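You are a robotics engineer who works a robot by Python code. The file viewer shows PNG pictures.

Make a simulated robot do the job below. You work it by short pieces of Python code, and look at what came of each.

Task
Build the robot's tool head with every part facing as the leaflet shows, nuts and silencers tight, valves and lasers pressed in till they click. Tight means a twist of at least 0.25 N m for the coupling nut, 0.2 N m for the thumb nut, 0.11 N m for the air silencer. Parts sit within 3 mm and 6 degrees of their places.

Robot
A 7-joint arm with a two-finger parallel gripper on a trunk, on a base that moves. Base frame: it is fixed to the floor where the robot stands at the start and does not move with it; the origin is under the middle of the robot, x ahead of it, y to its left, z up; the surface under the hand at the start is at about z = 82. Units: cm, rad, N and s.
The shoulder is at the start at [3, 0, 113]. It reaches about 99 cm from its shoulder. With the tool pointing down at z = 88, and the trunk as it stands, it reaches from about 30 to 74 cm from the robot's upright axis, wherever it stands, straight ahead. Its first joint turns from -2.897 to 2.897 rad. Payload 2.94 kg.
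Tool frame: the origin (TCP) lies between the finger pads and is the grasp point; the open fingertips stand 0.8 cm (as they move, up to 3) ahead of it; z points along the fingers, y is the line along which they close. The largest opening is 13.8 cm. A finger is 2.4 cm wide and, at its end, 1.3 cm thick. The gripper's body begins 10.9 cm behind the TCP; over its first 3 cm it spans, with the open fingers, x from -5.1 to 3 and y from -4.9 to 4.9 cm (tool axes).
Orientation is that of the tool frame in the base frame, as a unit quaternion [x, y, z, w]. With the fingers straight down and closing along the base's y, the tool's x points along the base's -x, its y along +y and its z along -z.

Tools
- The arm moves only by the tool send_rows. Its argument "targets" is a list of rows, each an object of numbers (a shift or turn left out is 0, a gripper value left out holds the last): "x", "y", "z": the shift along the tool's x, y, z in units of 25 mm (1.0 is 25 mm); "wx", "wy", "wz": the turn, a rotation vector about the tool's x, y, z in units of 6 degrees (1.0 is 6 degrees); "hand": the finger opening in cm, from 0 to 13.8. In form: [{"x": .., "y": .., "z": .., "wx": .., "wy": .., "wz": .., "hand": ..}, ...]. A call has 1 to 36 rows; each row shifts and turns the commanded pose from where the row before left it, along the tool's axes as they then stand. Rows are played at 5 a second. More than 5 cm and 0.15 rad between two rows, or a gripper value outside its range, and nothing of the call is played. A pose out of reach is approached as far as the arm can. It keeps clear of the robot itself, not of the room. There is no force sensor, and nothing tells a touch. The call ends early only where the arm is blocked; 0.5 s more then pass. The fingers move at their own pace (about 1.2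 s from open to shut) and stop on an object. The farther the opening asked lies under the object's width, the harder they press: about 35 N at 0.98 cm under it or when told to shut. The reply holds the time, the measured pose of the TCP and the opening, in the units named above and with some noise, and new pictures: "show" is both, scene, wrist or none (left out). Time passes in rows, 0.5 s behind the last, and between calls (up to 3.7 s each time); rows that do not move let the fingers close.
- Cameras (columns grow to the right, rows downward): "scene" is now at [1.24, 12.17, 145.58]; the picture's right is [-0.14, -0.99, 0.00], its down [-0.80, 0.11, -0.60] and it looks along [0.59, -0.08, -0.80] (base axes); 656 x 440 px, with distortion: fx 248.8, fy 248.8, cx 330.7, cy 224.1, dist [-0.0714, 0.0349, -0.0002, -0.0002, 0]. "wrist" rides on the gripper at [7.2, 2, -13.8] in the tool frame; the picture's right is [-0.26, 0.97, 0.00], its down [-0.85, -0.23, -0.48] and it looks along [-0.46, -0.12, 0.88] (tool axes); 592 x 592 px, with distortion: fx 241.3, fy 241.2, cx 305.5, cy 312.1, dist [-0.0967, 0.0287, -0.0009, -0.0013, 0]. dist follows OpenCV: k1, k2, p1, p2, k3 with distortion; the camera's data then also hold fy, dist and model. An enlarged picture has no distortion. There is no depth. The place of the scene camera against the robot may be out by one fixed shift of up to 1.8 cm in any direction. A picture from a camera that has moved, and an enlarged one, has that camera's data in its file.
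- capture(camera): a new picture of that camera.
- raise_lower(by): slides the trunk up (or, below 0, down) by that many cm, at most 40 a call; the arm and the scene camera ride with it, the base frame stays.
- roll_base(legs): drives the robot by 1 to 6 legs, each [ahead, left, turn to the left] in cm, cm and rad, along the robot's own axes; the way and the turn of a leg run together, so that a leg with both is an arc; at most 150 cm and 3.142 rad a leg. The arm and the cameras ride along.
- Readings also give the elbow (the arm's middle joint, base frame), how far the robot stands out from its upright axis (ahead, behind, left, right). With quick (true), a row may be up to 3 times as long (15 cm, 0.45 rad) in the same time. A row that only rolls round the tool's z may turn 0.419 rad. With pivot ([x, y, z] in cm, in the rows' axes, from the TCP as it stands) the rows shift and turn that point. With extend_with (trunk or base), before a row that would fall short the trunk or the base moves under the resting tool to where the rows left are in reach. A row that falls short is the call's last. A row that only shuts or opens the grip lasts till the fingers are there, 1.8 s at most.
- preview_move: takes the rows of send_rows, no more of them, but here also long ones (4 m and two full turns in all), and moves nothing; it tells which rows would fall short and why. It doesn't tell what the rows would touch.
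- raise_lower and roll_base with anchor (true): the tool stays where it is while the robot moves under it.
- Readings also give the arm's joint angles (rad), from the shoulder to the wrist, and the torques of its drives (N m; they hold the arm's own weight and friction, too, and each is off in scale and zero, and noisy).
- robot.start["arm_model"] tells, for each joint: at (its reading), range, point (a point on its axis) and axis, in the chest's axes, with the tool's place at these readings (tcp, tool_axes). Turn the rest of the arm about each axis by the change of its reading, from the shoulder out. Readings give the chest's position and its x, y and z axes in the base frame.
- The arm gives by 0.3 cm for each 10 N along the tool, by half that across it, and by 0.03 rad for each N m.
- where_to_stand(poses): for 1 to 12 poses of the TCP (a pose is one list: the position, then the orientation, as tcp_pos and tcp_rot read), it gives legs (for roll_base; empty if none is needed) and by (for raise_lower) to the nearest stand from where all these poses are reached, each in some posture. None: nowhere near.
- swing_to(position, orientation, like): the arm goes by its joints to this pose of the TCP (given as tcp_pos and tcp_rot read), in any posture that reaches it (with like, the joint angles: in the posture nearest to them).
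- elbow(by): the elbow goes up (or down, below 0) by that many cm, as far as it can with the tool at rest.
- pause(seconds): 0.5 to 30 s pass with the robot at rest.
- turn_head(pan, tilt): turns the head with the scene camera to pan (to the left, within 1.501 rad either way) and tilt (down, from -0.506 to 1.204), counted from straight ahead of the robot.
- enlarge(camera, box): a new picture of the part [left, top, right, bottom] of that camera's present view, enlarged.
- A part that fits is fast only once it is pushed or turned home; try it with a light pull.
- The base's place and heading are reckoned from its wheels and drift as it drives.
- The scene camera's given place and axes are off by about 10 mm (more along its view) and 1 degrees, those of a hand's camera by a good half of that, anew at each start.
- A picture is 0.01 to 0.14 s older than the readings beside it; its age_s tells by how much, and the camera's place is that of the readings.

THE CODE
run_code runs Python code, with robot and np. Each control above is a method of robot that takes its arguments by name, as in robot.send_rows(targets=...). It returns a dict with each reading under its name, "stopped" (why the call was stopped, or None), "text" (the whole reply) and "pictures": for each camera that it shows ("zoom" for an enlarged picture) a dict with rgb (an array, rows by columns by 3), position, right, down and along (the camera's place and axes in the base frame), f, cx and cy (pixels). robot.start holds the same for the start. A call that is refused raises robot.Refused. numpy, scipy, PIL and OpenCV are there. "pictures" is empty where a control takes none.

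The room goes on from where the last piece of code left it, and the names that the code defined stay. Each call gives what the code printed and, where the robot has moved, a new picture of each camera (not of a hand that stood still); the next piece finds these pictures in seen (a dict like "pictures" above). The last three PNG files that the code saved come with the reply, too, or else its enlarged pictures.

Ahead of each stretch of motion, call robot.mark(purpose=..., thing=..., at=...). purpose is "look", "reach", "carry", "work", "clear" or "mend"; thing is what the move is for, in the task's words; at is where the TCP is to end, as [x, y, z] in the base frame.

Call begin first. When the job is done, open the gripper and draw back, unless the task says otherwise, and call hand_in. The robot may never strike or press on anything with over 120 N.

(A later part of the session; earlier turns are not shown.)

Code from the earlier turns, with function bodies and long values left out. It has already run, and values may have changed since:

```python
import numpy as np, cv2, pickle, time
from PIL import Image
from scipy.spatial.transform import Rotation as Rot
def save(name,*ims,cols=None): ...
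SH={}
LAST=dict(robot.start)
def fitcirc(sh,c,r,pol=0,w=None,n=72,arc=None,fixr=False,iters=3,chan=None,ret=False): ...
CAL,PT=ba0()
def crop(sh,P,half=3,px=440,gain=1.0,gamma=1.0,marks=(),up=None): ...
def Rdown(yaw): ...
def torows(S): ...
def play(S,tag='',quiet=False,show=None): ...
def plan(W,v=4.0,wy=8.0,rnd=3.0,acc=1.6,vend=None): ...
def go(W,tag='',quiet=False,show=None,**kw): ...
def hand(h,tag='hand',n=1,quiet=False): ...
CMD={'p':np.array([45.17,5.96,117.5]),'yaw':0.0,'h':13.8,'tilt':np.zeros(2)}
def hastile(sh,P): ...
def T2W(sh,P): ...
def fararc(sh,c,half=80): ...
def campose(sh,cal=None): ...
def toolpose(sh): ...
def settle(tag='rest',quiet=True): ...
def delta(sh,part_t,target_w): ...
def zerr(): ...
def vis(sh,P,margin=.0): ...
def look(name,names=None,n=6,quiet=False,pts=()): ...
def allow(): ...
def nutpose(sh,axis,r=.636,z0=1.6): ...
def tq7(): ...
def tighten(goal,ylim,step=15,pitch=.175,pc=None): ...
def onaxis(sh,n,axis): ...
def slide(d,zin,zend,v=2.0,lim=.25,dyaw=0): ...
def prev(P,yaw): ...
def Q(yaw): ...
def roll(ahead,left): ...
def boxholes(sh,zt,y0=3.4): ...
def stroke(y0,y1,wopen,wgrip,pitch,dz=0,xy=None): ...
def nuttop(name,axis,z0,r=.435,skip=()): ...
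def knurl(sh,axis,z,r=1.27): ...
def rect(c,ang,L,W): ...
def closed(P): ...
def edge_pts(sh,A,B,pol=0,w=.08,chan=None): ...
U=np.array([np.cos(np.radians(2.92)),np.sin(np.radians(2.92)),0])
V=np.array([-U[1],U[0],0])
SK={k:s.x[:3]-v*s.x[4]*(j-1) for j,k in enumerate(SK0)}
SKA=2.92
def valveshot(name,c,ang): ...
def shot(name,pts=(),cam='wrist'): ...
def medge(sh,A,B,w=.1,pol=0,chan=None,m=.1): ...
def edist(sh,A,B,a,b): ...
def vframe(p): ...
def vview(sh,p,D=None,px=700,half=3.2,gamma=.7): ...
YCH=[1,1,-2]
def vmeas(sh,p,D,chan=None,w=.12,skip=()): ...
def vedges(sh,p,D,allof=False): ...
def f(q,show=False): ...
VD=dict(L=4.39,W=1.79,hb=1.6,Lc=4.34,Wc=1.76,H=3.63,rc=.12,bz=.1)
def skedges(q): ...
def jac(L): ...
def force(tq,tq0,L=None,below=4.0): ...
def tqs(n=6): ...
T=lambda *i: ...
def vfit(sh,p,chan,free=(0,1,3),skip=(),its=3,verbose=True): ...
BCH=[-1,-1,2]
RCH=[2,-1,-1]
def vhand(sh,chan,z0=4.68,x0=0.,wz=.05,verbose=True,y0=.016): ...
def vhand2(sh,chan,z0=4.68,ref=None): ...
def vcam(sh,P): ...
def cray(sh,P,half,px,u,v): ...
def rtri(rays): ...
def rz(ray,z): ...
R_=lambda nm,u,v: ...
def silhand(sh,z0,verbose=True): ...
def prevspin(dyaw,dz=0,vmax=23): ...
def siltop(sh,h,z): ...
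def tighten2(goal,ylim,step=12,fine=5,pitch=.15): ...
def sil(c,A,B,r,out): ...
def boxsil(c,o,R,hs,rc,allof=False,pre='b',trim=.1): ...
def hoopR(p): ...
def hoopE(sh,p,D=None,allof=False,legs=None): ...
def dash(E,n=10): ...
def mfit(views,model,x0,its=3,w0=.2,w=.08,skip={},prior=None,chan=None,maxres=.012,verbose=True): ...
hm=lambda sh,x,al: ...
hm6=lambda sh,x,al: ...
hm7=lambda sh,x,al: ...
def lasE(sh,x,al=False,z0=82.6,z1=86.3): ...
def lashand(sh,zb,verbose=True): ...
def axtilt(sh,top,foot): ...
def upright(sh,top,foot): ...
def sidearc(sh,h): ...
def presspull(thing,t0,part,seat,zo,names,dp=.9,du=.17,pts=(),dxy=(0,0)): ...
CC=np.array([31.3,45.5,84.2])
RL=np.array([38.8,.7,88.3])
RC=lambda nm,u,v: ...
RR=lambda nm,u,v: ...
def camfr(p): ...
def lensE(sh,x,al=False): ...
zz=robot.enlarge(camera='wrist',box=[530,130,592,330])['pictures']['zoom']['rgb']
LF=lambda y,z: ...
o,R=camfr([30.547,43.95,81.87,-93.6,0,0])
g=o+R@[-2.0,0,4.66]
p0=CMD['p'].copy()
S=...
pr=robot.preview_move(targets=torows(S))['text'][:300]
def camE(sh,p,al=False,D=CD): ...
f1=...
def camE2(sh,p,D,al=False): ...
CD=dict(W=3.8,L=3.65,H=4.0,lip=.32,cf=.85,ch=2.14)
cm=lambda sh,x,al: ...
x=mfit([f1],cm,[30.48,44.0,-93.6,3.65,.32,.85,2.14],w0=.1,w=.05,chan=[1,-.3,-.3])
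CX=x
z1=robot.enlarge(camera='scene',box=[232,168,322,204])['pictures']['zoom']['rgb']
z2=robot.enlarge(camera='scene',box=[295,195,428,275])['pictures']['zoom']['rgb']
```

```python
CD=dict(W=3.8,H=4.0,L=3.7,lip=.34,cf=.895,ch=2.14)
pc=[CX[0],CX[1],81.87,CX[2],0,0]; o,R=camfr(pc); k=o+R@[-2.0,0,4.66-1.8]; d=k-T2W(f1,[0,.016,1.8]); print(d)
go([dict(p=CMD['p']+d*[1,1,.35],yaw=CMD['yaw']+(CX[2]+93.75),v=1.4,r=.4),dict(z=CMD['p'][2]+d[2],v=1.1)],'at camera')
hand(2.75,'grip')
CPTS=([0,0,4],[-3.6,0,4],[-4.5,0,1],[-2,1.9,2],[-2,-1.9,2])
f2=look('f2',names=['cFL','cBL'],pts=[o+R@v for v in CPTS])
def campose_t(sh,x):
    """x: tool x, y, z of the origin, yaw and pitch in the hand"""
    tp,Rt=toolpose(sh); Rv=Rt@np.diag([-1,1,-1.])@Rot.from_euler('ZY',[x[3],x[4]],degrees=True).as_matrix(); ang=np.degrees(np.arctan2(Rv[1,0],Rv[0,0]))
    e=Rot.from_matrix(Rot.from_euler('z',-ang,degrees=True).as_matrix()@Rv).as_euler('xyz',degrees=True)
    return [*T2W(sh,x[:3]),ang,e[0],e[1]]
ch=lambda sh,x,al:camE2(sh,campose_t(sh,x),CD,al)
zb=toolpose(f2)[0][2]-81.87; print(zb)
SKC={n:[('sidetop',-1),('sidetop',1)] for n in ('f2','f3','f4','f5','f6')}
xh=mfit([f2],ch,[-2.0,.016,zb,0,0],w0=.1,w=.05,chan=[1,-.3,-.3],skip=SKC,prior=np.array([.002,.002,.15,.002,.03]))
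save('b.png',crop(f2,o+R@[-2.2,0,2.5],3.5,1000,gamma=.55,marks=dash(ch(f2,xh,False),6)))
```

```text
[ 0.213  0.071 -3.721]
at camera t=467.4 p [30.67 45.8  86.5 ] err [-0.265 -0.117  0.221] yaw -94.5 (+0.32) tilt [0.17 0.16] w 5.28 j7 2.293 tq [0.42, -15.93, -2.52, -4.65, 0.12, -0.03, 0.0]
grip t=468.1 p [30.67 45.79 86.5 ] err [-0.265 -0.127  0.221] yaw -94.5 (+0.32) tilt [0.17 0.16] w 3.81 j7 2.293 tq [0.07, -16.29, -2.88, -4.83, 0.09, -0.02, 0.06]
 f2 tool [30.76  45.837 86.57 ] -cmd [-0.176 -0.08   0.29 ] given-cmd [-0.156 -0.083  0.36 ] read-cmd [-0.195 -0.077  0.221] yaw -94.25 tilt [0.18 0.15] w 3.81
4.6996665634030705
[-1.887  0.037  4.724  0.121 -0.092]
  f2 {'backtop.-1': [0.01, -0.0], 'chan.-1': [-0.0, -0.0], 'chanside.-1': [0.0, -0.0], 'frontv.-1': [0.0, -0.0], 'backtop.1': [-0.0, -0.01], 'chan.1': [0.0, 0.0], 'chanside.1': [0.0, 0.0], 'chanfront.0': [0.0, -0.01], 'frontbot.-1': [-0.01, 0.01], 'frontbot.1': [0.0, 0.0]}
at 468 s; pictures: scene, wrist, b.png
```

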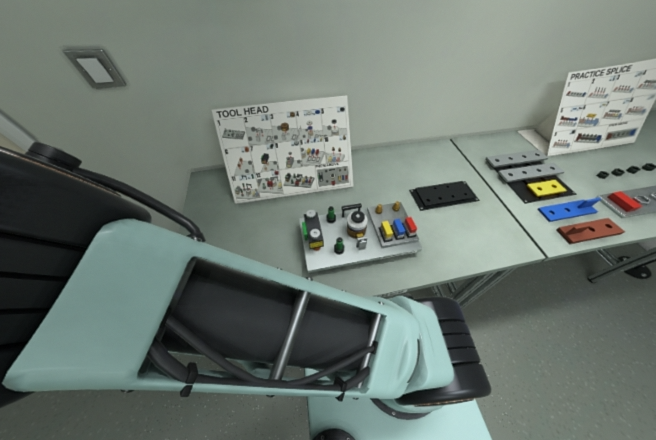

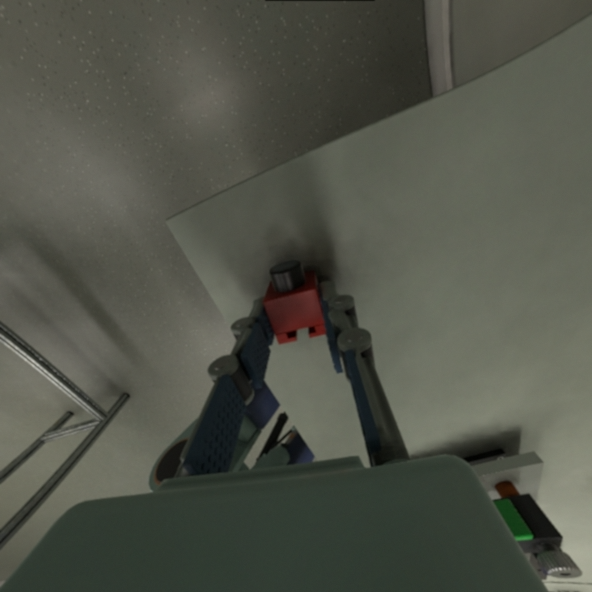

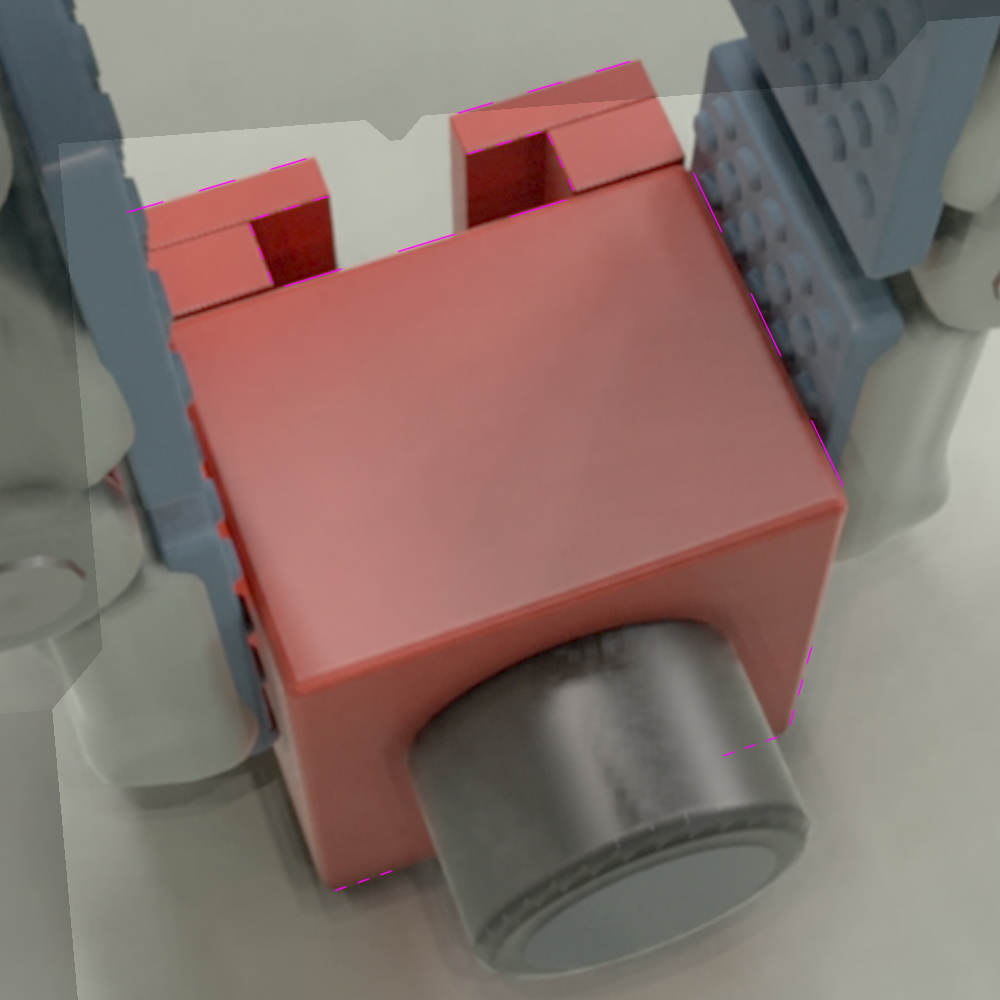

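```python
_=mfit([f2],ch,xh,w0=.06,w=.05,chan=[1,-.3,-.3],skip=SKC,prior=np.array([.002,.002,.002,.002,.3]))
RO=np.array([*PT['ptop'][:2],85.85])
def railE(sh,x,al=False):
    """x: flange centre u, v, half thickness, half width, shoulder height"""
    c,_=campose(sh); W=lambda u,v,z:RO+np.array([*(U[:2]*(x[0]+u)+V[:2]*(x[1]+v)),z]); E={}
    for su in (-1,1):
        for sv in (-1,1): E['v',su,sv]=(W(su*x[2],sv*x[3],2.4),W(su*x[2],sv*x[3],x[4]-.1))
        E['sh',su]=(W(su*x[2],-x[3]+.1,x[4]),W(su*x[2],x[3]-.1,x[4]))
    for sv in (-1,1): E['end',sv]=(W(-x[2]+.02,sv*x[3],x[4]),W(x[2]-.02,sv*x[3],x[4]))
    keep={'w0':[('sh',-1),('end',-1),('v',1,1)],'b4':[('sh',-1),('end',-1),('v',-1,-1),('v',1,1),('v',-1,1),('sh',1)],'v19':[('sh',-1),('end',1),('v',-1,-1),('v',1,1),('v',1,-1)],'e4':[('v',-1,1),('v',1,1),('sh',-1)],'n8':[('sh',-1),('end',1),('end',-1)]}[sh['name']]
    return E if al else {k:E[k] for k in keep}
RV=[SH[n] for n in ('w0','b4','v19','e4','n8')]
xr=mfit(RV,railE,[-6.5,0,.19,.985,3.84],w0=.06,w=.05)
RT=RO+np.array([*(U[:2]*xr[0]+V[:2]*xr[1]),4.0]); print(RT)
save('a.png',*[crop(sh,RL+[-.3,0,.8],2,590,gamma=.7,marks=dash(railE(sh,xr),6)) for sh in RV],cols=3)
```

```text
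[-1.894  0.035  4.735  0.21  -0.093]
  f2 {'backtop.-1': [0.01, 0.0], 'chan.-1': [-0.0, -0.0], 'chanside.-1': [0.0, -0.0], 'frontv.-1': [0.0, -0.0], 'backtop.1': [0.0, -0.0], 'chan.1': [0.01, 0.0], 'chanside.1': [0.0, 0.0], 'chanfront.0': [0.0, -0.01], 'frontbot.1': [0.0, 0.0]}
[-6.503  0.01   0.201  1.001  3.816]
  w0 {'sh.-1': [-0.01, -0.03], 'end.-1': [-0.0, -0.0], 'v.1.1': [0.0, -0.01]}
  b4 {'sh.-1': [0.0, 0.0], 'end.-1': [0.01, 0.01], 'v.-1.-1': [-0.0, -0.01], 'v.1.1': [0.01, -0.0], 'v.-1.1': [0.0, 0.0], 'sh.1': [-0.0, 0.0]}
  v19 {'sh.-1': [-0.0, -0.0], 'end.1': [-0.01, -0.01], 'v.-1.-1': [0.0, 0.0], 'v.1.1': [-0.0, -0.0], 'v.1.-1': [0.0, -0.0]}
  e4 {'v.-1.1': [0.0, -0.0], 'v.1.1': [0.0, -0.0], 'sh.-1': [-0.0, -0.0]}
  n8 {'sh.-1': [0.01, 0.01], 'end.1': [0.0, 0.0], 'end.-1': [-0.0, 0.01]}
[38.384  0.687 89.85 ]
at 468 s; pictures: a.png
```

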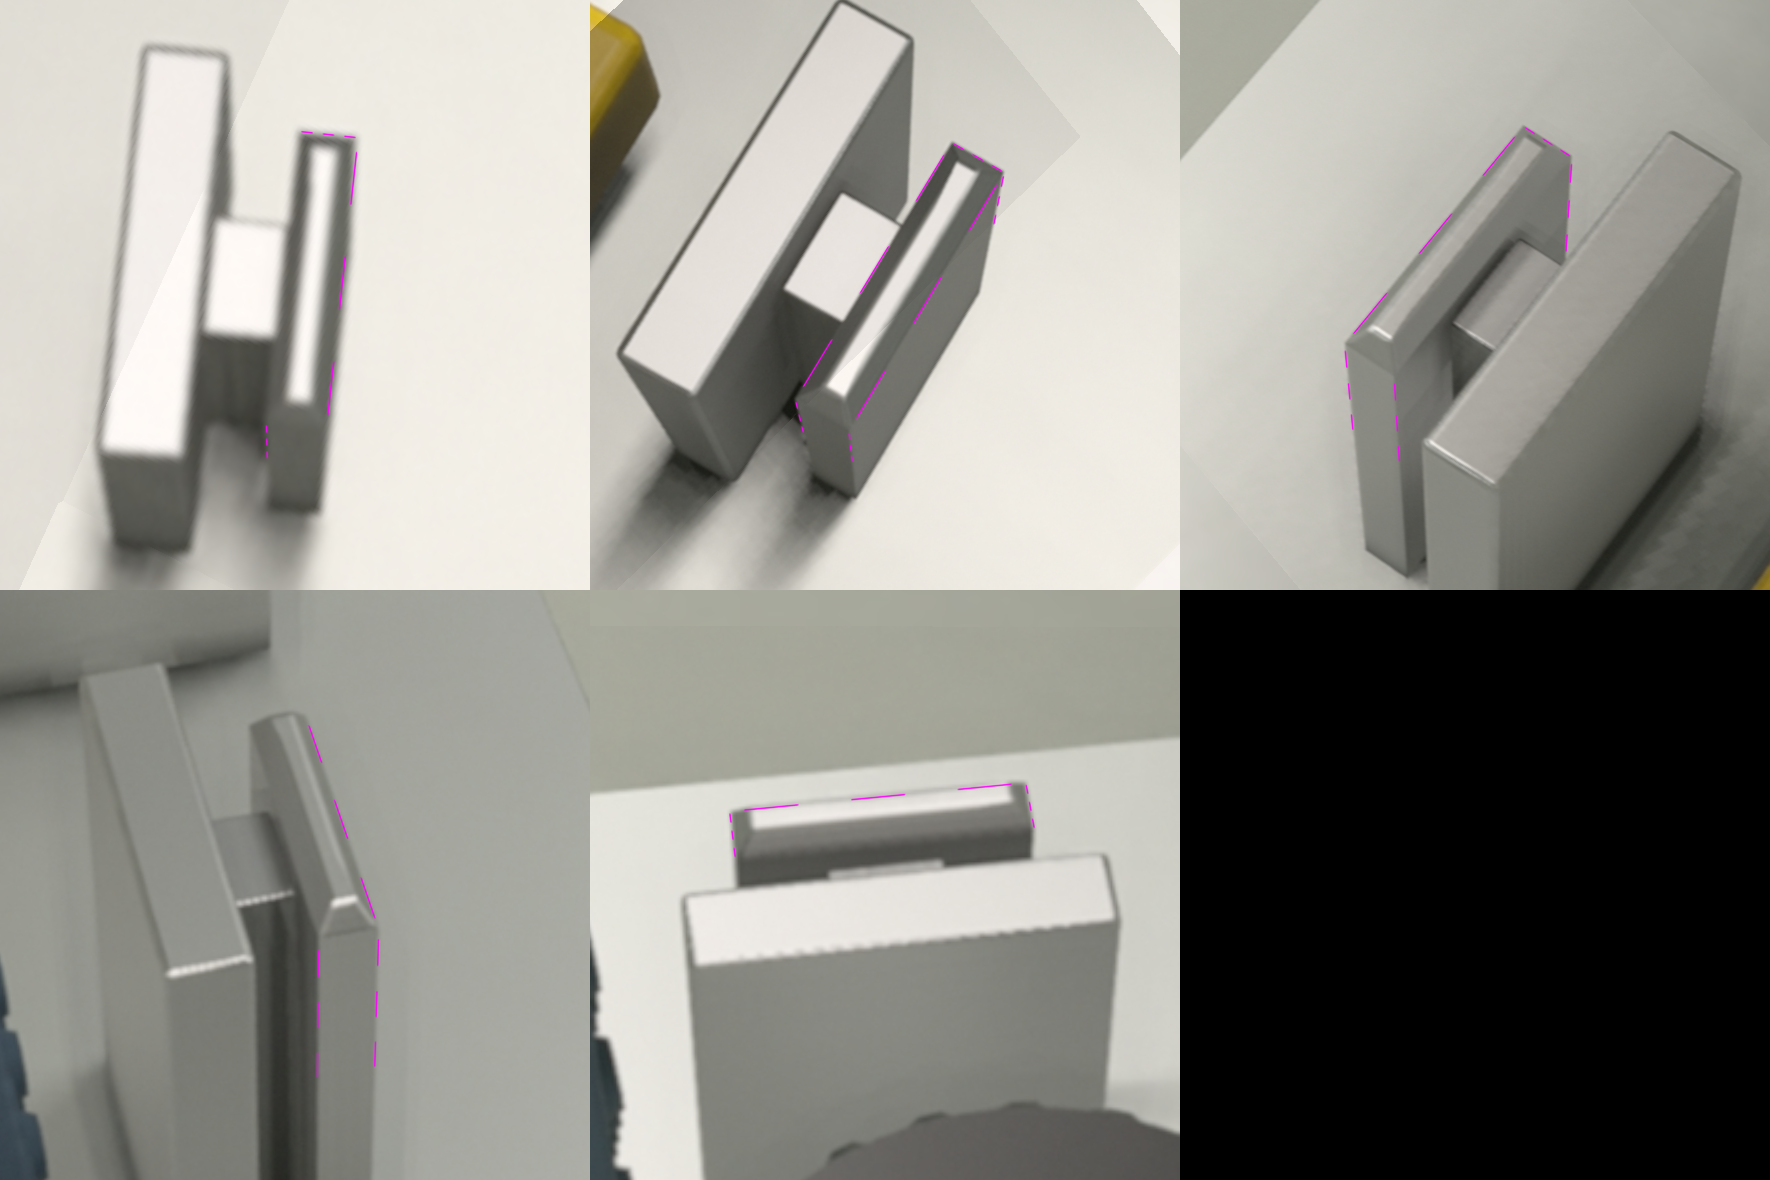

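```python
CT=np.array([-1.89+.615,.035,4.73])
robot.mark(purpose='carry',thing='camera',at=[37.1,.6,90.6])
yw=SKA-.25-.15; t=np.array([RT[0]-.04,RT[1],90.05+.35])-Rdown(SKA)@CT-[-.12,0,.2]; p0=CMD['p'].copy(); print(t)
S=plan([dict(z=89.0,v=1.8,r=.6),dict(p=[p0[0]+1,p0[1]-2.5,95],yaw=-90),dict(p=[36.3,23,99.2],yaw=-45),dict(p=[t[0],t[1]+1.5,99.2],yaw=yw-2,r=1.5),dict(p=[t[0],t[1],97.2],yaw=yw,v=1.7,r=.6),dict(z=t[2],v=1.2)])
for s_ in S: print(np.round(s_[0],2),round(s_[1],1))
pr=robot.preview_move(targets=torows(S))['text'][:400]; print(pr)
if pr.startswith('every'):
    play(S,'over rail'); settle(); t0=T(-1,-2); print(LAST['elbow'],LAST['joint angles'])
    NM=['cFL','cFR','mBR','cBR','cBL','ptop']
    o=np.array([RT[0]+.6,RT[1],90.4]); R=hoopR([0,0,0,SKA,0,0])
    f3=look('f3',names=NM,pts=[o+R@v for v in CPTS])
    x3=mfit([f3],ch,[-1.89,.035,4.73,.15,-.09],w0=.08,w=.05,chan=[1,-.3,-.3],skip=SKC,prior=np.array([.002,.002,.3,.002,.1]))
    print(delta(f3,CT,RT),campose_t(f3,x3)[3:])
    save('a.png',*f3['ims'],cols=6); save('b.png',crop(f3,o+R@[-2.2,0,2.],4,1000,gamma=.55,marks=dash(ch(f3,x3,False),6)))
```

```text
[37.192  0.587 94.93 ]
[30.94 45.92 87.47] -94.5
[30.98 45.82 89.18] -94.3
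[31.37 44.84 91.59] -92.5
[31.97 43.02 94.46] -89.0
[32.68 39.94 95.71] -82.3
[33.42 36.47 96.43] -74.7
[34.16 33.01 97.14] -67.1
[34.9  29.54 97.86] -59.4
[35.64 26.07 98.57] -51.8
[36.23 22.59 99.1 ] -44.1
[36.47 19.08 99.2 ] -36.5
[36.62 15.57 99.2 ] -28.8
[36.77 12.06 99.2 ] -21.2
[36.92  8.55 99.2 ] -13.5
[37.07  5.07 99.2 ] -6.0
[37.17  2.57 99.11] -0.6
[37.19  1.37 98.24] 1.5
[37.19  0.63 97.01] 2.5
[37.19  0.59 95.88] 2.5
[37.19  0.59 94.93] 2.5
every row is in reach
over rail t=472.5 p [37.05  0.89 94.97] err [-0.142  0.303  0.04 ] yaw 2.5 (+0.00) tilt [-0.    0.11] w 3.81 j7 -0.304 tq [-0.24, -5.29, -0.4, -4.98, -0.03, 0.01, 0.11]
[14.17, 6.02, 148.19] [-0.888, 0.143, -0.979, 2.431, 0.209, 0.639, -0.3]
  ['ptop', 'cFL', 'cFR'] reg f3 3 dp [ 0.063 -0.047 -0.005] dr [-0.05  0.03  0.28] res mm [0.15 0.06 0.12]
 f3 tool [37.099  0.722 95.064] -cmd [-0.093  0.135  0.134] given-cmd [-0.156  0.182  0.139] read-cmd [-0.072  0.353  0.07 ] yaw 2.62 tilt [-0.01  0.32] w 3.81
[-1.896  0.036  4.741  0.097 -0.11 ]
  f3 {'backtop.-1': [-0.01, 0.02], 'chan.-1': [-0.0, -0.0], 'chanside.-1': [-0.0, -0.01], 'frontv.-1': [-0.01, -0.01], 'backtop.1': [0.01, 0.0], 'chan.1': [-0.0, -0.0], 'chanside.1': [0.0, -0.0], 'chanfront.0': [0.0, -0.01], 'frontbot.-1': [-0.02, 0.0], 'frontbot.1': [-0.0, -0.02]}
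[ 0.013 -0.154 -0.485] [np.float64(2.712337551442654), np.float64(0.31606086988608767), np.float64(-0.11970425048397859)]
at 473 s; pictures: scene, wrist, a.png, b.png
```

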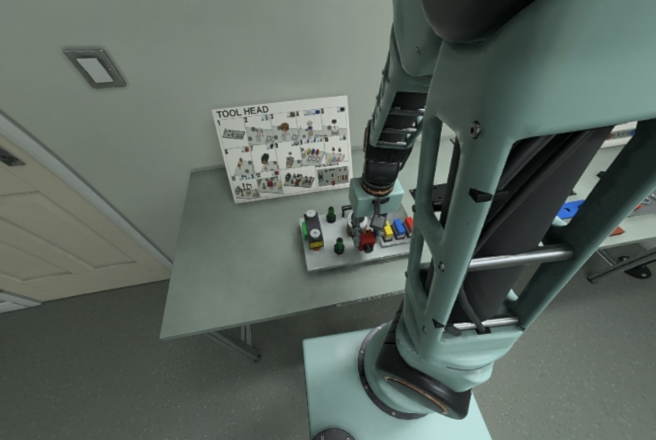

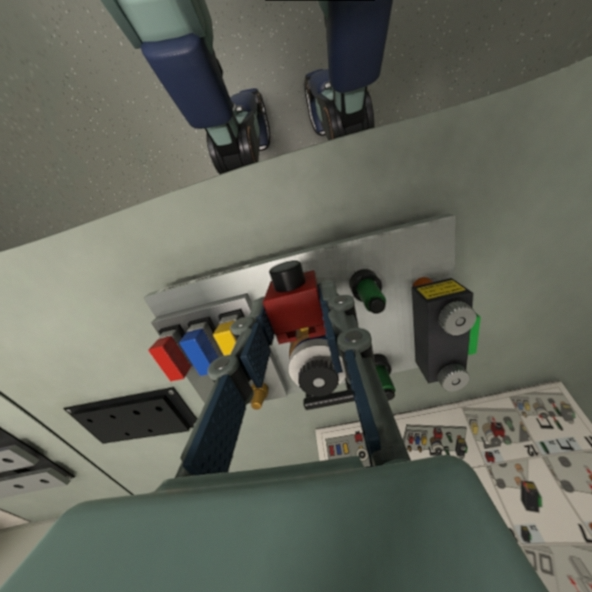

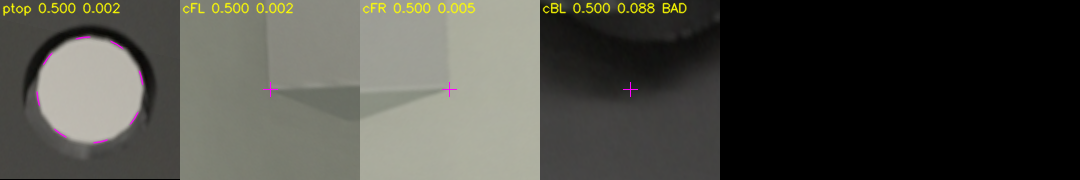

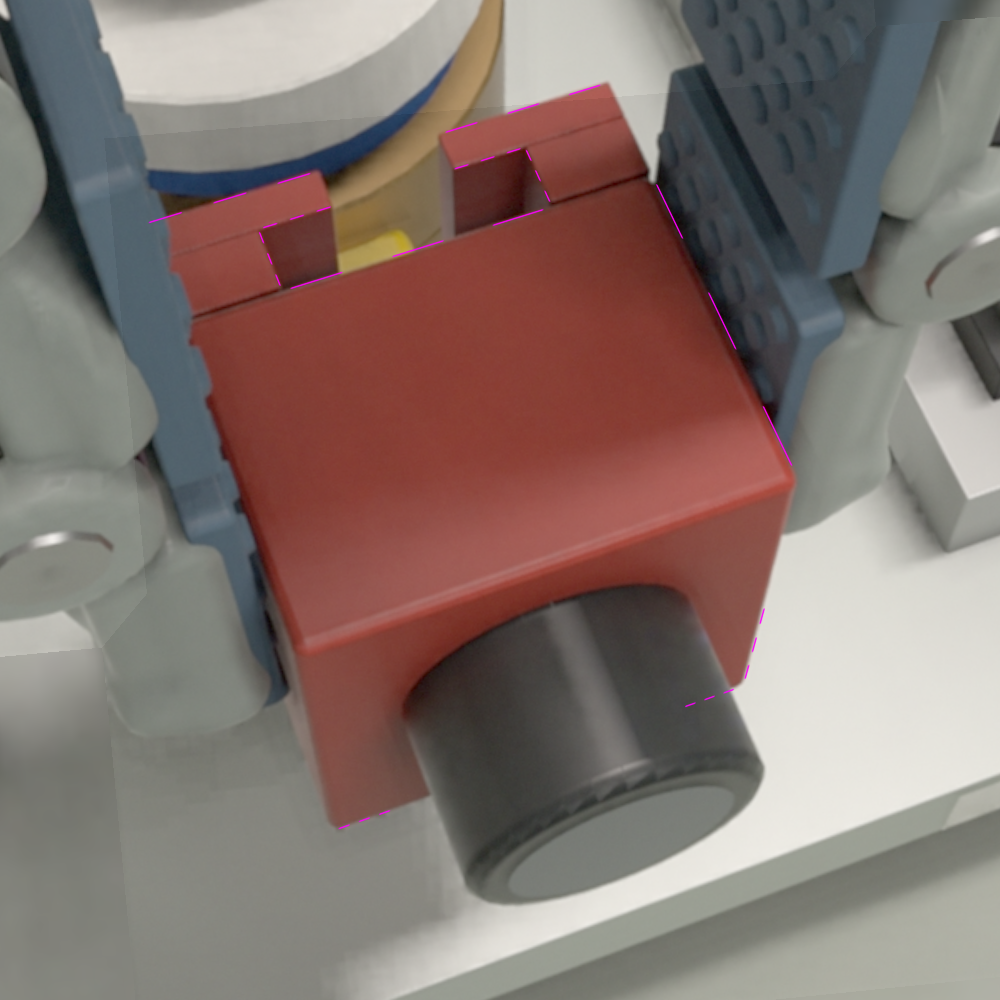

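```python
NM=['cFL','cFR','ptop']; p0=CMD['p'].copy()
go([dict(p=p0+[-.015,-.155,-.16],yaw=CMD['yaw']+.2,v=.4)],'centre'); settle(); t0=T(-1,-2)
f4=look('f4',names=NM,pts=[o+R@v for v in CPTS[:1]]); d=delta(f4,CT,RT); print(d)
if abs(d[1])<.12 and -.08<d[0]<.15:
    p0=CMD['p'].copy()
    go([dict(p=p0+[(d[0]-.025)*.8,d[1]*.8,-.06],v=.4,r=.03),dict(z=p0[2]+d[2]-.55,v=.45)],'enter'); settle(); print(force(T(-1,-2),t0,below=4.7)[0])
    f5=look('f5',names=NM,pts=[o+R@v for v in CPTS]); print(delta(f5,CT,RT))
    x5=mfit([f5],ch,[-1.89,.035,4.73,.15,-.09],w0=.08,w=.05,chan=[1,-.3,-.3],skip=SKC,prior=np.array([.002,.002,.3,.002,.03]))
    save('b.png',crop(f5,o+R@[-2.2,0,1.5],4,800,gamma=.55,marks=dash(ch(f5,x5,False),6)))
```

```text
centre t=473.4 p [37.    0.59 94.8 ] err [-0.177  0.158  0.03 ] yaw 2.7 (+0.26) tilt [0.11 0.35] w 3.81 j7 -0.325 tq [0.01, -5.15, -0.19, -4.96, 0.07, 0.07, 0.08]
  ['cFL', 'cFR'] reg f4 2 dp [ 0.001  0.026 -0.079] dr [-0.07  0.01  0.14] res mm [0.02 0.02]
 f4 tool [37.074  0.58  94.933] -cmd [-0.103  0.148  0.163] given-cmd [-0.104  0.122  0.242] read-cmd [-0.107  0.248  0.04 ] yaw 3.11 tilt [0.01 0.15] w 3.81
[ 0.037 -0.01  -0.353]
enter t=474.8 p [36.99  0.47 94.08] err [-0.197  0.046  0.213] yaw 2.7 (+0.49) tilt [-0.12  0.34] w 3.81 j7 -0.384 tq [0.18, -5.04, -1.29, -5.21, -0.26, -0.13, 0.12]
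[ 0.1 -2.2  0.5]
  ['cFL', 'cFR'] reg f5 2 dp [ 0.082  0.033 -0.05 ] dr [-0.07  0.    0.2 ] res mm [0.01 0.02]
 f5 tool [37.117  0.562 94.065] -cmd [-0.07   0.137  0.199] given-cmd [-0.152  0.104  0.249] read-cmd [-0.127  0.086  0.213] yaw 3.12 tilt [0.07 0.28] w 3.81
[-0.01  -0.002  0.512]
[-1.888  0.036  4.736  0.053 -0.116]
  f5 {'backtop.-1': [-0.0, 0.02], 'chan.-1': [-0.0, -0.01], 'chanside.-1': [-0.0, -0.01], 'frontv.-1': [-0.01, -0.01], 'backtop.1': [-0.0, -0.0], 'chan.1': [0.0, -0.0], 'chanside.1': [0.0, -0.0], 'chanfront.0': [0.0, -0.0], 'frontbot.-1': [0.03, -0.03], 'frontbot.1': [-0.01, -0.0]}
at 475 s; pictures: scene, wrist, b.png
```

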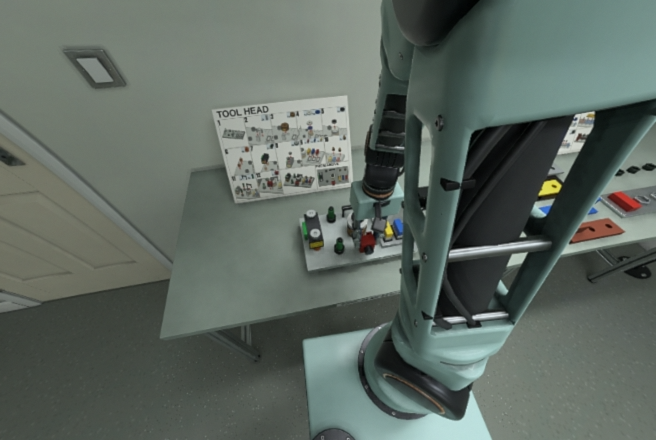

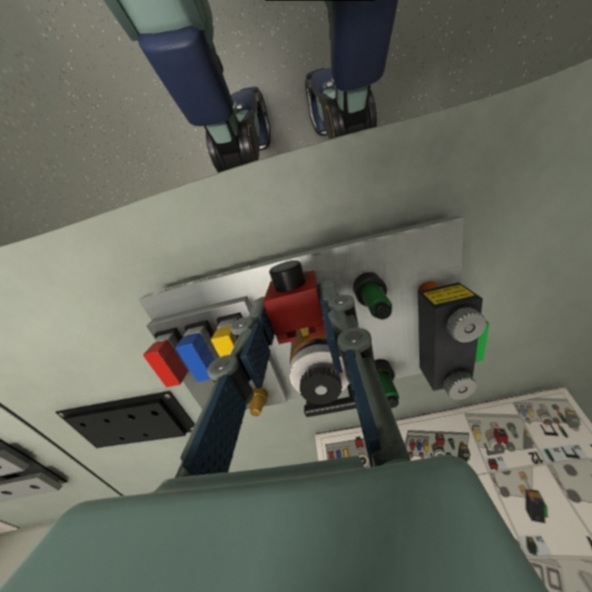

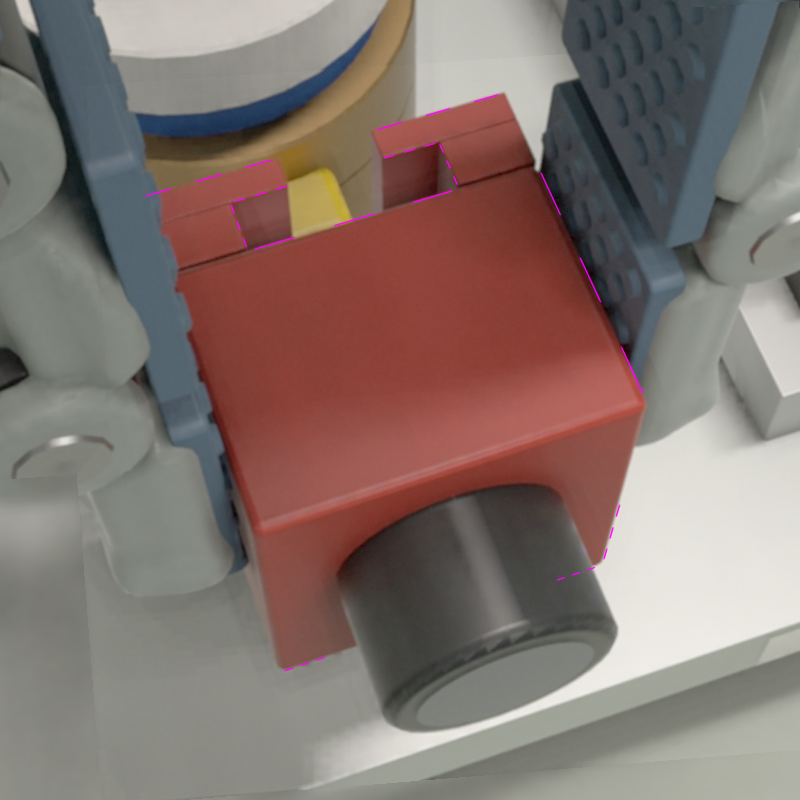

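```python
seat=RT-[0,0,4.0]
go([dict(p=CMD['p']+[-.01,.02,-1.9],v=.8)],'slide'); e=np.array(LAST['tcp_pos'])-CMD['p']; print(force(T(-1),t0,below=4.7)[0])
f6=look('f6',names=NM,pts=[o+R@CPTS[0]]); d=delta(f6,CT,seat); print(d)
if d[2]>-1.75:
    go([dict(p=CMD['p']+[d[0]*.5,d[1]*.5,d[2]+.4],v=.8),dict(z=CMD['p'][2]+d[2]-.2,v=.35)],'seat'); settle(); print(force(T(-1,-2),t0,below=4.7)[0])
    o=np.array([RT[0]+.6,RT[1],85.85]); SKC['f7']=SKC['f2']
    f7=look('f7',names=NM,pts=[o+R@v for v in CPTS]); print(delta(f7,CT,seat))
    x7=mfit([f7],ch,[-1.89,.035,4.73,.15,-.09],w0=.08,w=.05,chan=[1,-.3,-.3],skip=SKC,prior=np.array([.002,.002,.3,.002,.03]))
    save('b.png',crop(f7,o+R@[-1.8,0,2.5],4,1000,gamma=.55,marks=dash(ch(f7,x7,False),6)))
```

```text
slide t=476.3 p [37.14  0.51 92.22] err [-0.037  0.066  0.253] yaw 2.7 (+0.49) tilt [-0.01  0.34] w 3.81 j7 -0.483 tq [0.83, -5.59, -1.62, -4.13, -0.36, -0.27, 0.12]
[-0.6 -2.9  0.8]
  ['cFL', 'cFR'] reg f6 2 dp [ 0.197 -0.003  0.051] dr [-0.06  0.    0.14] res mm [0.02 0.02]
 f6 tool [37.162  0.523 92.15 ] -cmd [-0.015  0.078  0.184] given-cmd [-0.212  0.081  0.133] read-cmd [0.033 0.116 0.253] yaw 3.18 tilt [0.1 0.3] w 3.81
[-0.058  0.034 -1.573]
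seat t=477.4 p [37.19  0.43 90.67] err [ 0.042 -0.031  0.477] yaw 2.7 (+0.26) tilt [-0.01  0.34] w 3.81 j7 -0.555 tq [0.31, -5.52, -0.81, -2.97, 0.0, -0.02, 0.09]
[-0.5 -0.8 -2.3]
  ['cFL'] reg f7 1 dp [-0.059 -0.068 -0.053] dr [-0.01  0.01  0.02] res mm [0.01]
 f7 tool [37.127  0.519 90.641] -cmd [-0.021  0.058  0.447] given-cmd [0.038 0.125 0.5  ] read-cmd [0.112 0.019 0.477] yaw 2.91 tilt [0.04 0.26] w 3.81
[-0.018  0.047 -0.062]
[-1.869  0.034  4.718 -0.547  0.042]
  f7 {'backtop.-1': [-0.02, 0.0], 'chan.-1': [-0.01, -0.02], 'chanside.-1': [-0.0, -0.01], 'frontv.-1': [-0.0, -0.01], 'backtop.1': [-0.0, -0.02], 'chan.1': [0.0, -0.01], 'chanside.1': [0.0, -0.0], 'chanfront.0': [0.0, -0.02], 'frontbot.-1': [0.0, 0.01], 'frontbot.1': [0.0, 0.01]}
at 478 s; pictures: scene, wrist, b.png
```

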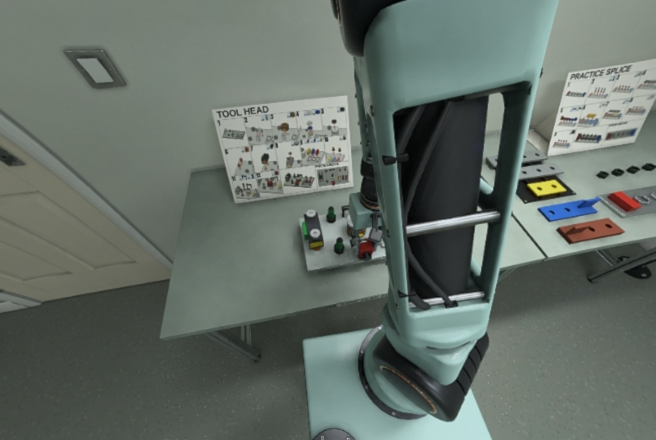

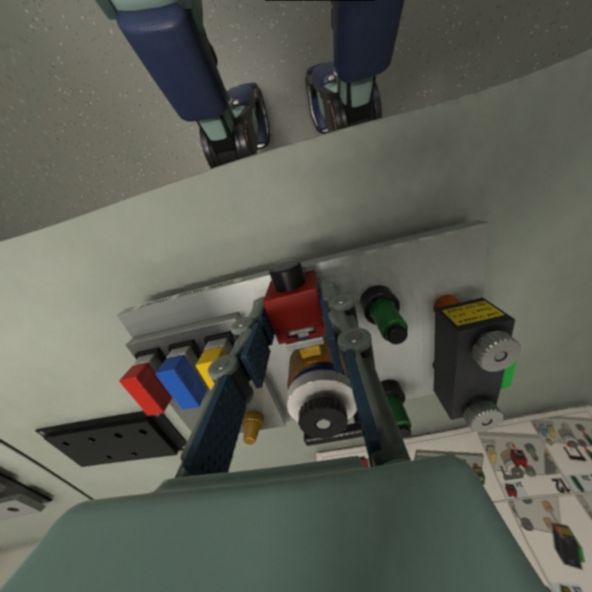

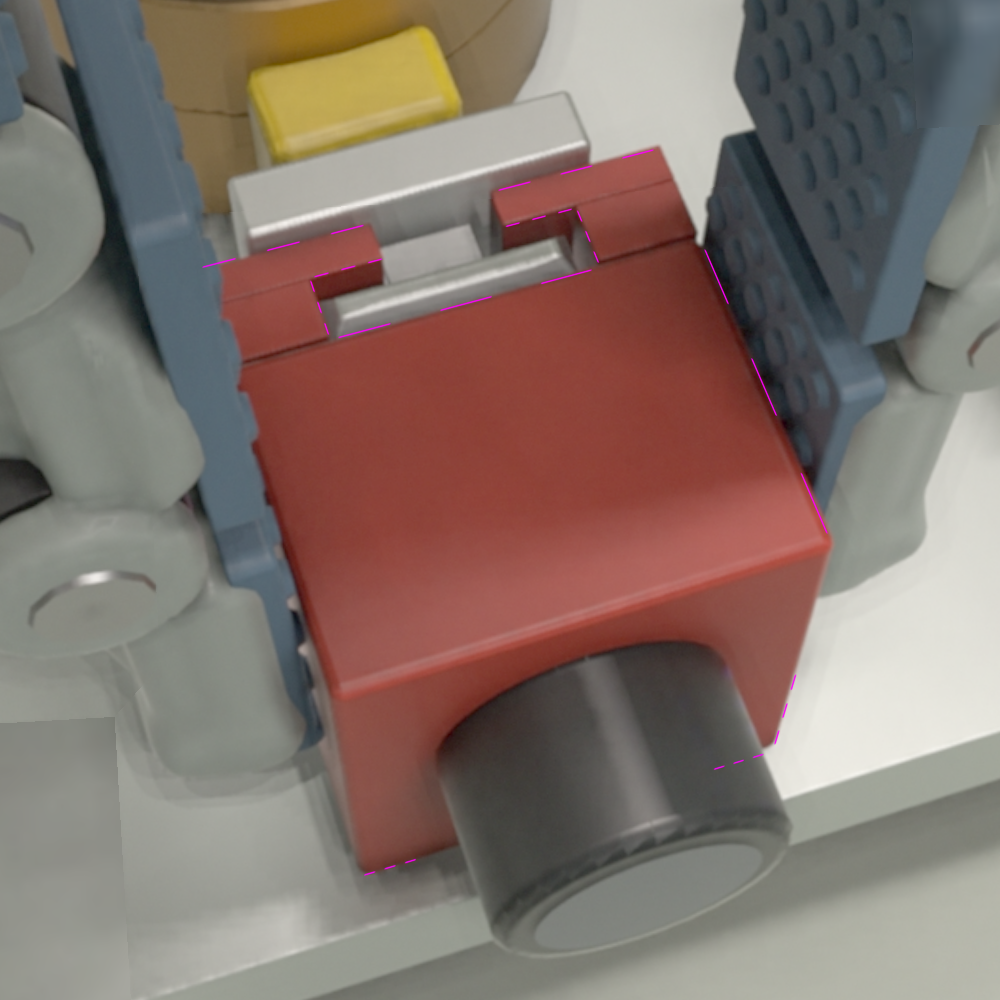

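```python
robot.mark(purpose='clear',thing='camera',at=[37.0,-6,106])
go([dict(z=CMD['p'][2]+.22,v=.8)],'relax'); hand(5.1,'open')
p0=CMD['p'].copy()
S=plan([dict(z=94.0,v=1.6,r=.4),dict(z=99.5,v=3),dict(p=[37.0,-6,106],h=8.0)])
for s_ in S: print(np.round(s_[0],2),round(s_[1],1),s_[2])
pr=robot.preview_move(targets=torows(S))['text'][:400]; print(pr)
if pr.startswith('every'):
    play(S,'clear'); settle()
    PTS=[np.array(v) for v in ([37,.6,89],[39,7,90],[50,7.7,90],[50.9,1.3,90],[45,1,92],[41.3,-6.7,90],[41.6,-13.9,90],[50,-7,89],[50,-12.6,89],[41,13.3,92],[47.6,13.7,92],[44,16,89],[36,13,89],[37,-10,88])]
    g9=look('g9',names=['cFL','cFR','ptop','mBR','cBR','cBL'],pts=PTS)
    save('a.png',crop(g9,np.array([43.5,.8,88.5]),19,1700,gamma=.6,up=[1,0,0]))
```

```text
relax t=478.3 p [37.2   0.43 90.67] err [ 0.052 -0.031  0.257] yaw 2.7 (+0.26) tilt [-0.01  0.34] w 3.81 j7 -0.55 tq [-0.23, -8.07, -0.97, -3.8, 0.05, -0.06, 0.1]
open t=478.9 p [37.05  0.56 90.35] err [-0.098  0.099 -0.063] yaw 2.7 (+0.26) tilt [-0.01  0.34] w 5.12 j7 -0.555 tq [0.02, -7.82, -0.93, -3.48, 0.09, 0.02, 0.07]
[37.15  0.46 91.61] 2.7 None
[37.15  0.46 93.19] 2.7 None
[37.15  0.46 94.96] 2.7 None
[37.15  0.39 97.77] 2.7 None
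[ 37.12  -0.65 100.45] 2.7 5.597029767062637
[ 37.06  -3.25 103.23] 2.7 6.764344395339991
[ 37.02  -5.17 105.17] 2.7 7.628643310811834
[ 37.  -6. 106.] 2.7 8.0
every row is in reach
clear t=481.0 p [ 36.77  -6.05 106.12] err [-0.23 -0.05  0.12] yaw 2.7 (+0.26) tilt [-0.12  0.23] w 8.01 j7 -0.054 tq [-0.01, 0.06, 2.5, -6.85, 0.16, 0.04, 0.08]
  ['cFR', 'cFL'] reg g9 2 dp [ 0.118 -0.05  -0.071] dr [-0.08 -0.02  0.17] res mm [0.02 0.01]
 g9 tool [ 36.914  -5.958 106.129] -cmd [-0.086  0.042  0.129] given-cmd [-0.204  0.093  0.199] read-cmd [-0.15  0.02  0.12] yaw 3.11 tilt [-0.07  0.11] w 8.01
at 482 s; pictures: scene, wrist, a.png
```

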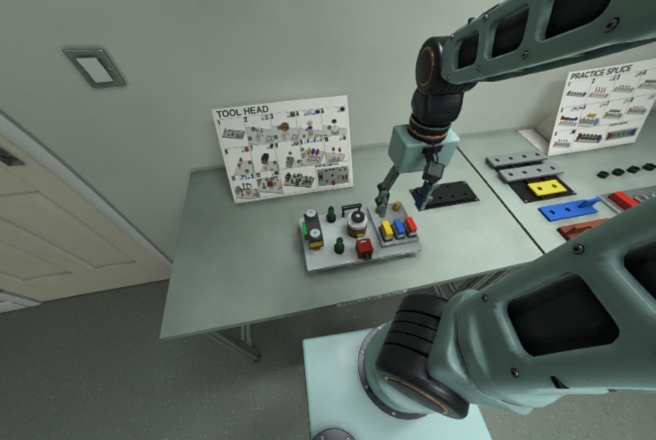

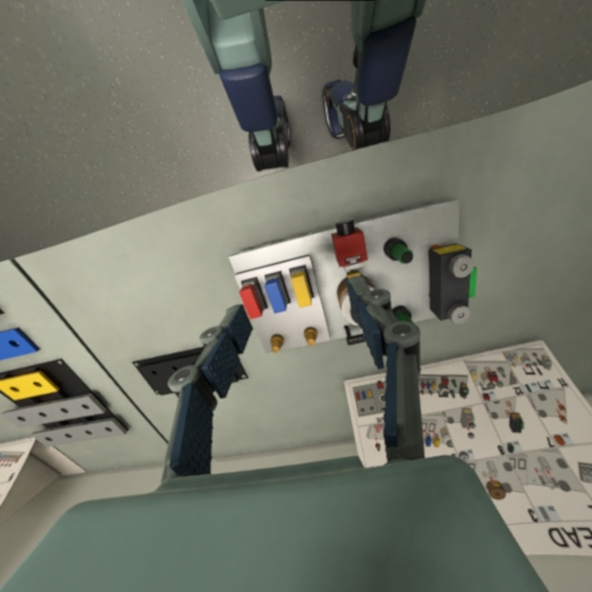

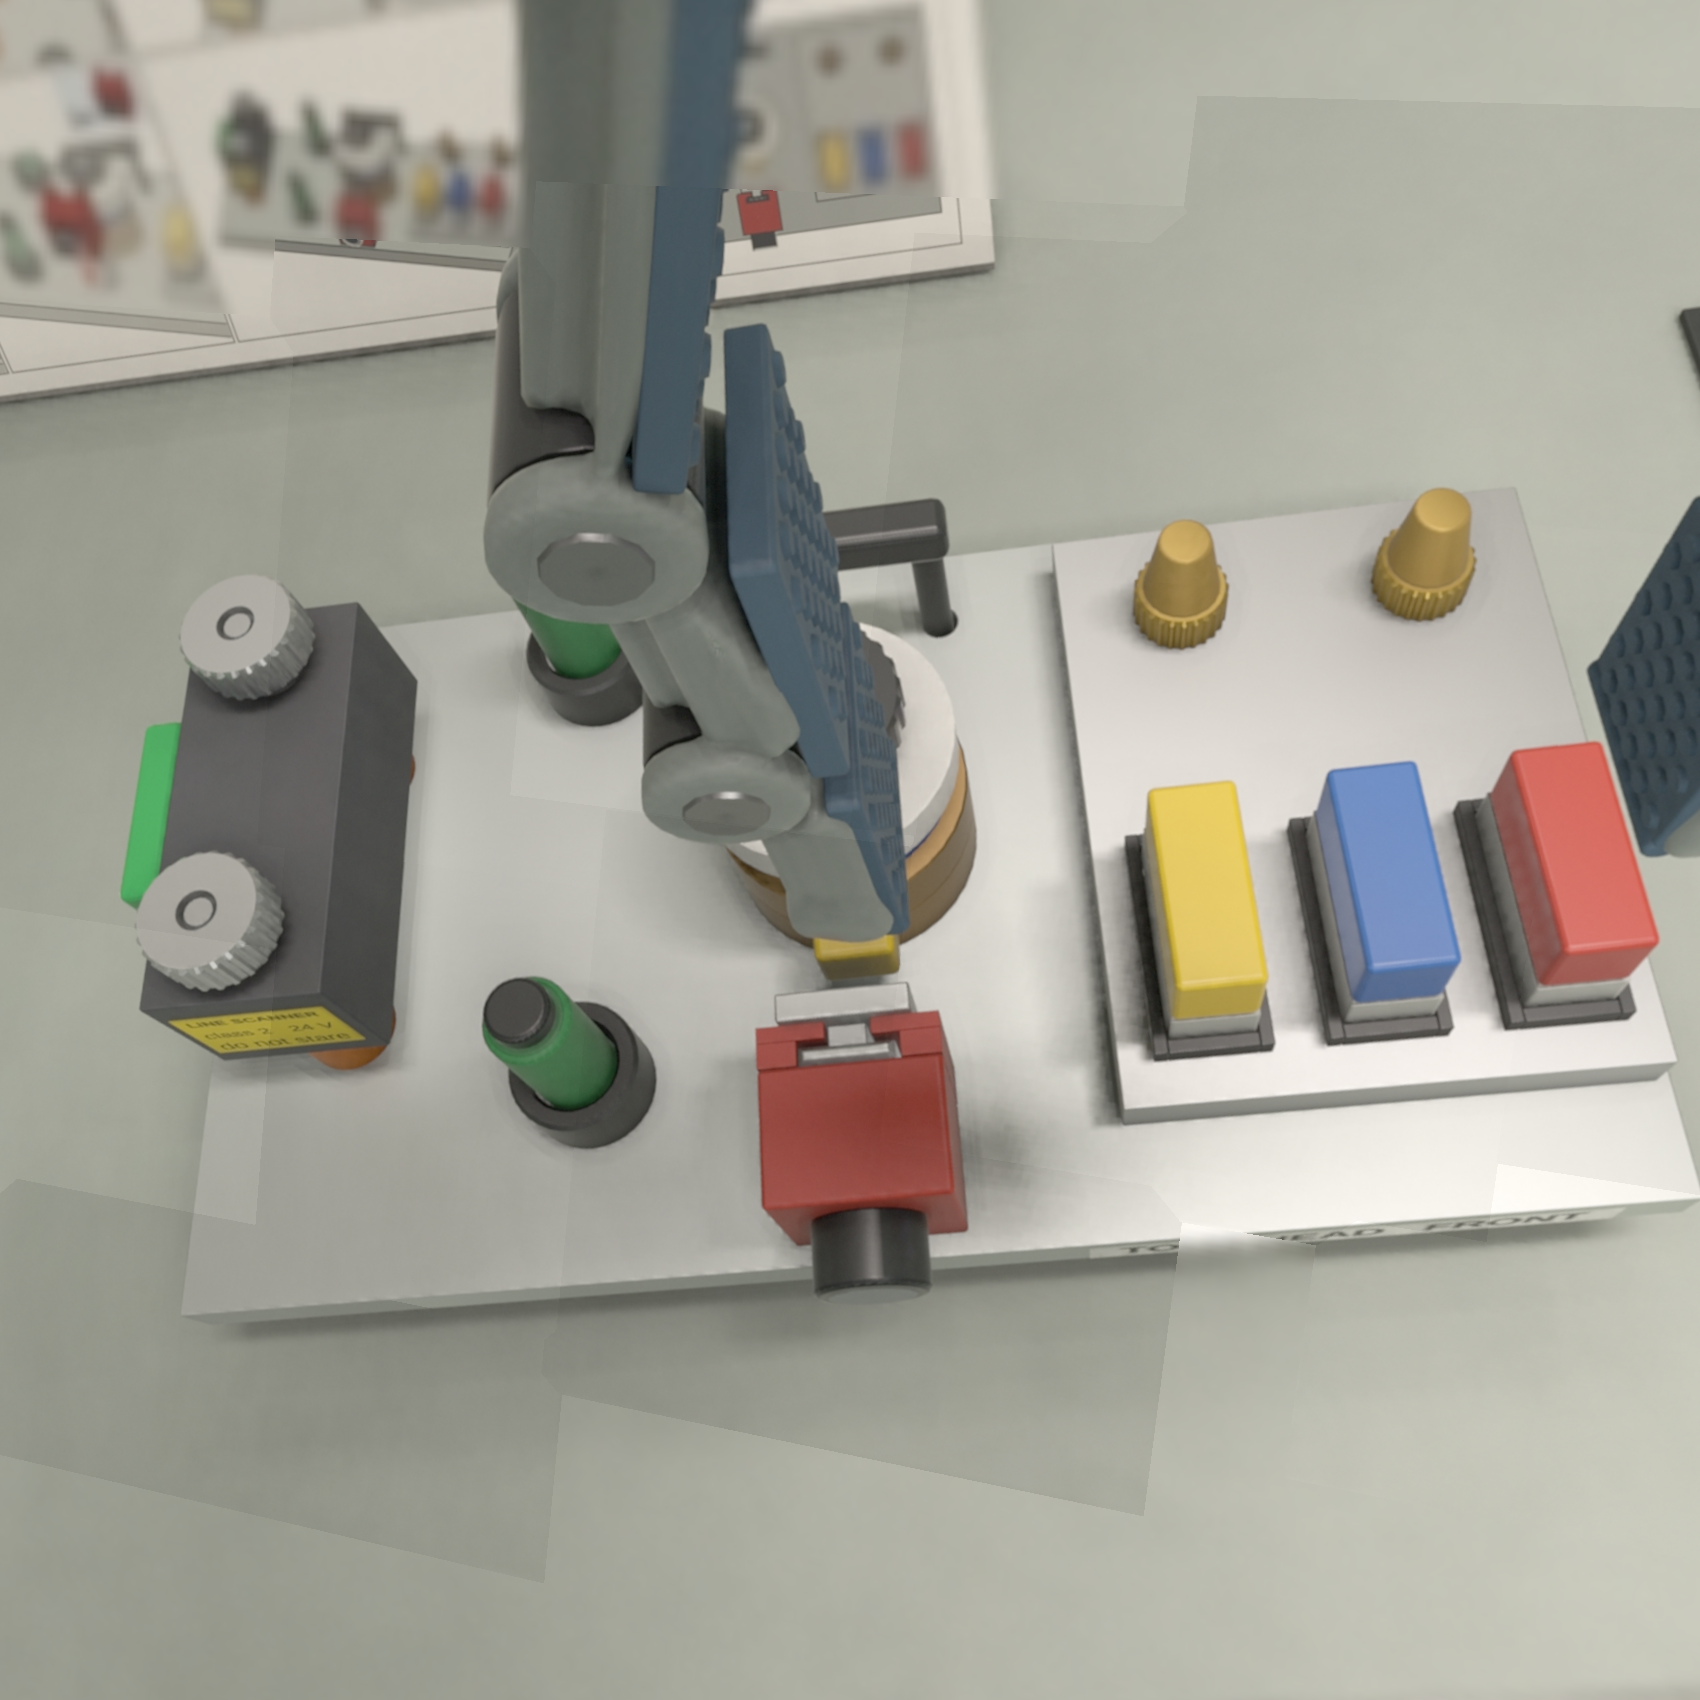

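```python
o0=RT+np.array([*(U[:2]*.615),-4.0]); print('nominal',o0,SKA)
cw=lambda sh,x,al:camE2(sh,[x[0],x[1],x[2],x[3],0,0],CD,al)
xc=mfit([g9],cw,[*o0,SKA],w0=.1,w=.06,chan=[1,-.3,-.3],prior=np.array([.002,.002,.3,.002]))
for k,chn in (('vy',YCH),('vb',BCH),('vr',RCH)):
    p=[SK[k][0],SK[k][1],87.27,SKA,0,0]; M=vmeas(g9,p,VD,chn,w=.1); E=vedges(g9,p,VD,True)
    print(k,{kk:np.round(edist(g9,*E[kk],a,b),2).tolist() for kk,(a,b,_) in M.items() if kk[0]=='top'})
c=PT['lasF']*[1,1,0]+[0,0,85.85+5.46]; print('laser F cap',fitcirc(g9,c,.70,0,w=.1,arc=fararc(g9,c,35),fixr=True)[0]-c)
print('silencers',siltop(g9,PT['silL'],90.15),siltop(g9,PT['silR'],90.15))
z2=robot.enlarge(camera='scene',box=[295,195,428,275])['pictures']['zoom']['rgb']
z3=robot.enlarge(camera='scene',box=[280,163,354,195])['pictures']['zoom']['rgb']
Image.fromarray(z2).resize((1312,888),Image.LANCZOS).save('a.png'); Image.fromarray(z3).resize((1312,888),Image.LANCZOS).save('b.png')
```

```text
nominal [38.998  0.718 85.85 ] 2.92
[39.067  0.675 85.843  3.41 ]
  g9 {'backtop.-1': [-0.02, 0.03], 'chan.-1': [0.0, -0.0], 'chanside.-1': [0.02, 0.0], 'backtop.1': [0.02, -0.02], 'chan.1': [0.01, 0.01], 'chanside.1': [0.01, 0.01], 'sidetop.1': [-0.03, -0.03], 'frontv.1': [0.06, 0.05], 'chanfront.0': [-0.0, 0.0], 'frontbot.-1': [0.01, 0.01], 'frontbot.1': [-0.0, 0.01]}
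vy {('top', 0, 1): [0.01, 0.01], ('top', 1, -1): [-0.02, -0.02]}
vb {('top', 0, 1): [0.02, 0.01], ('top', 1, -1): [-0.01, -0.02]}
vr {('top', 0, 1): [0.01, 0.01], ('top', 1, -1): [-0.01, -0.02]}
laser F cap [0.013 0.037 0.   ]
silencers [0.072 0.032 0.007] [0.067 0.019 0.008]
at 482 s; pictures: a.png, b.png
```

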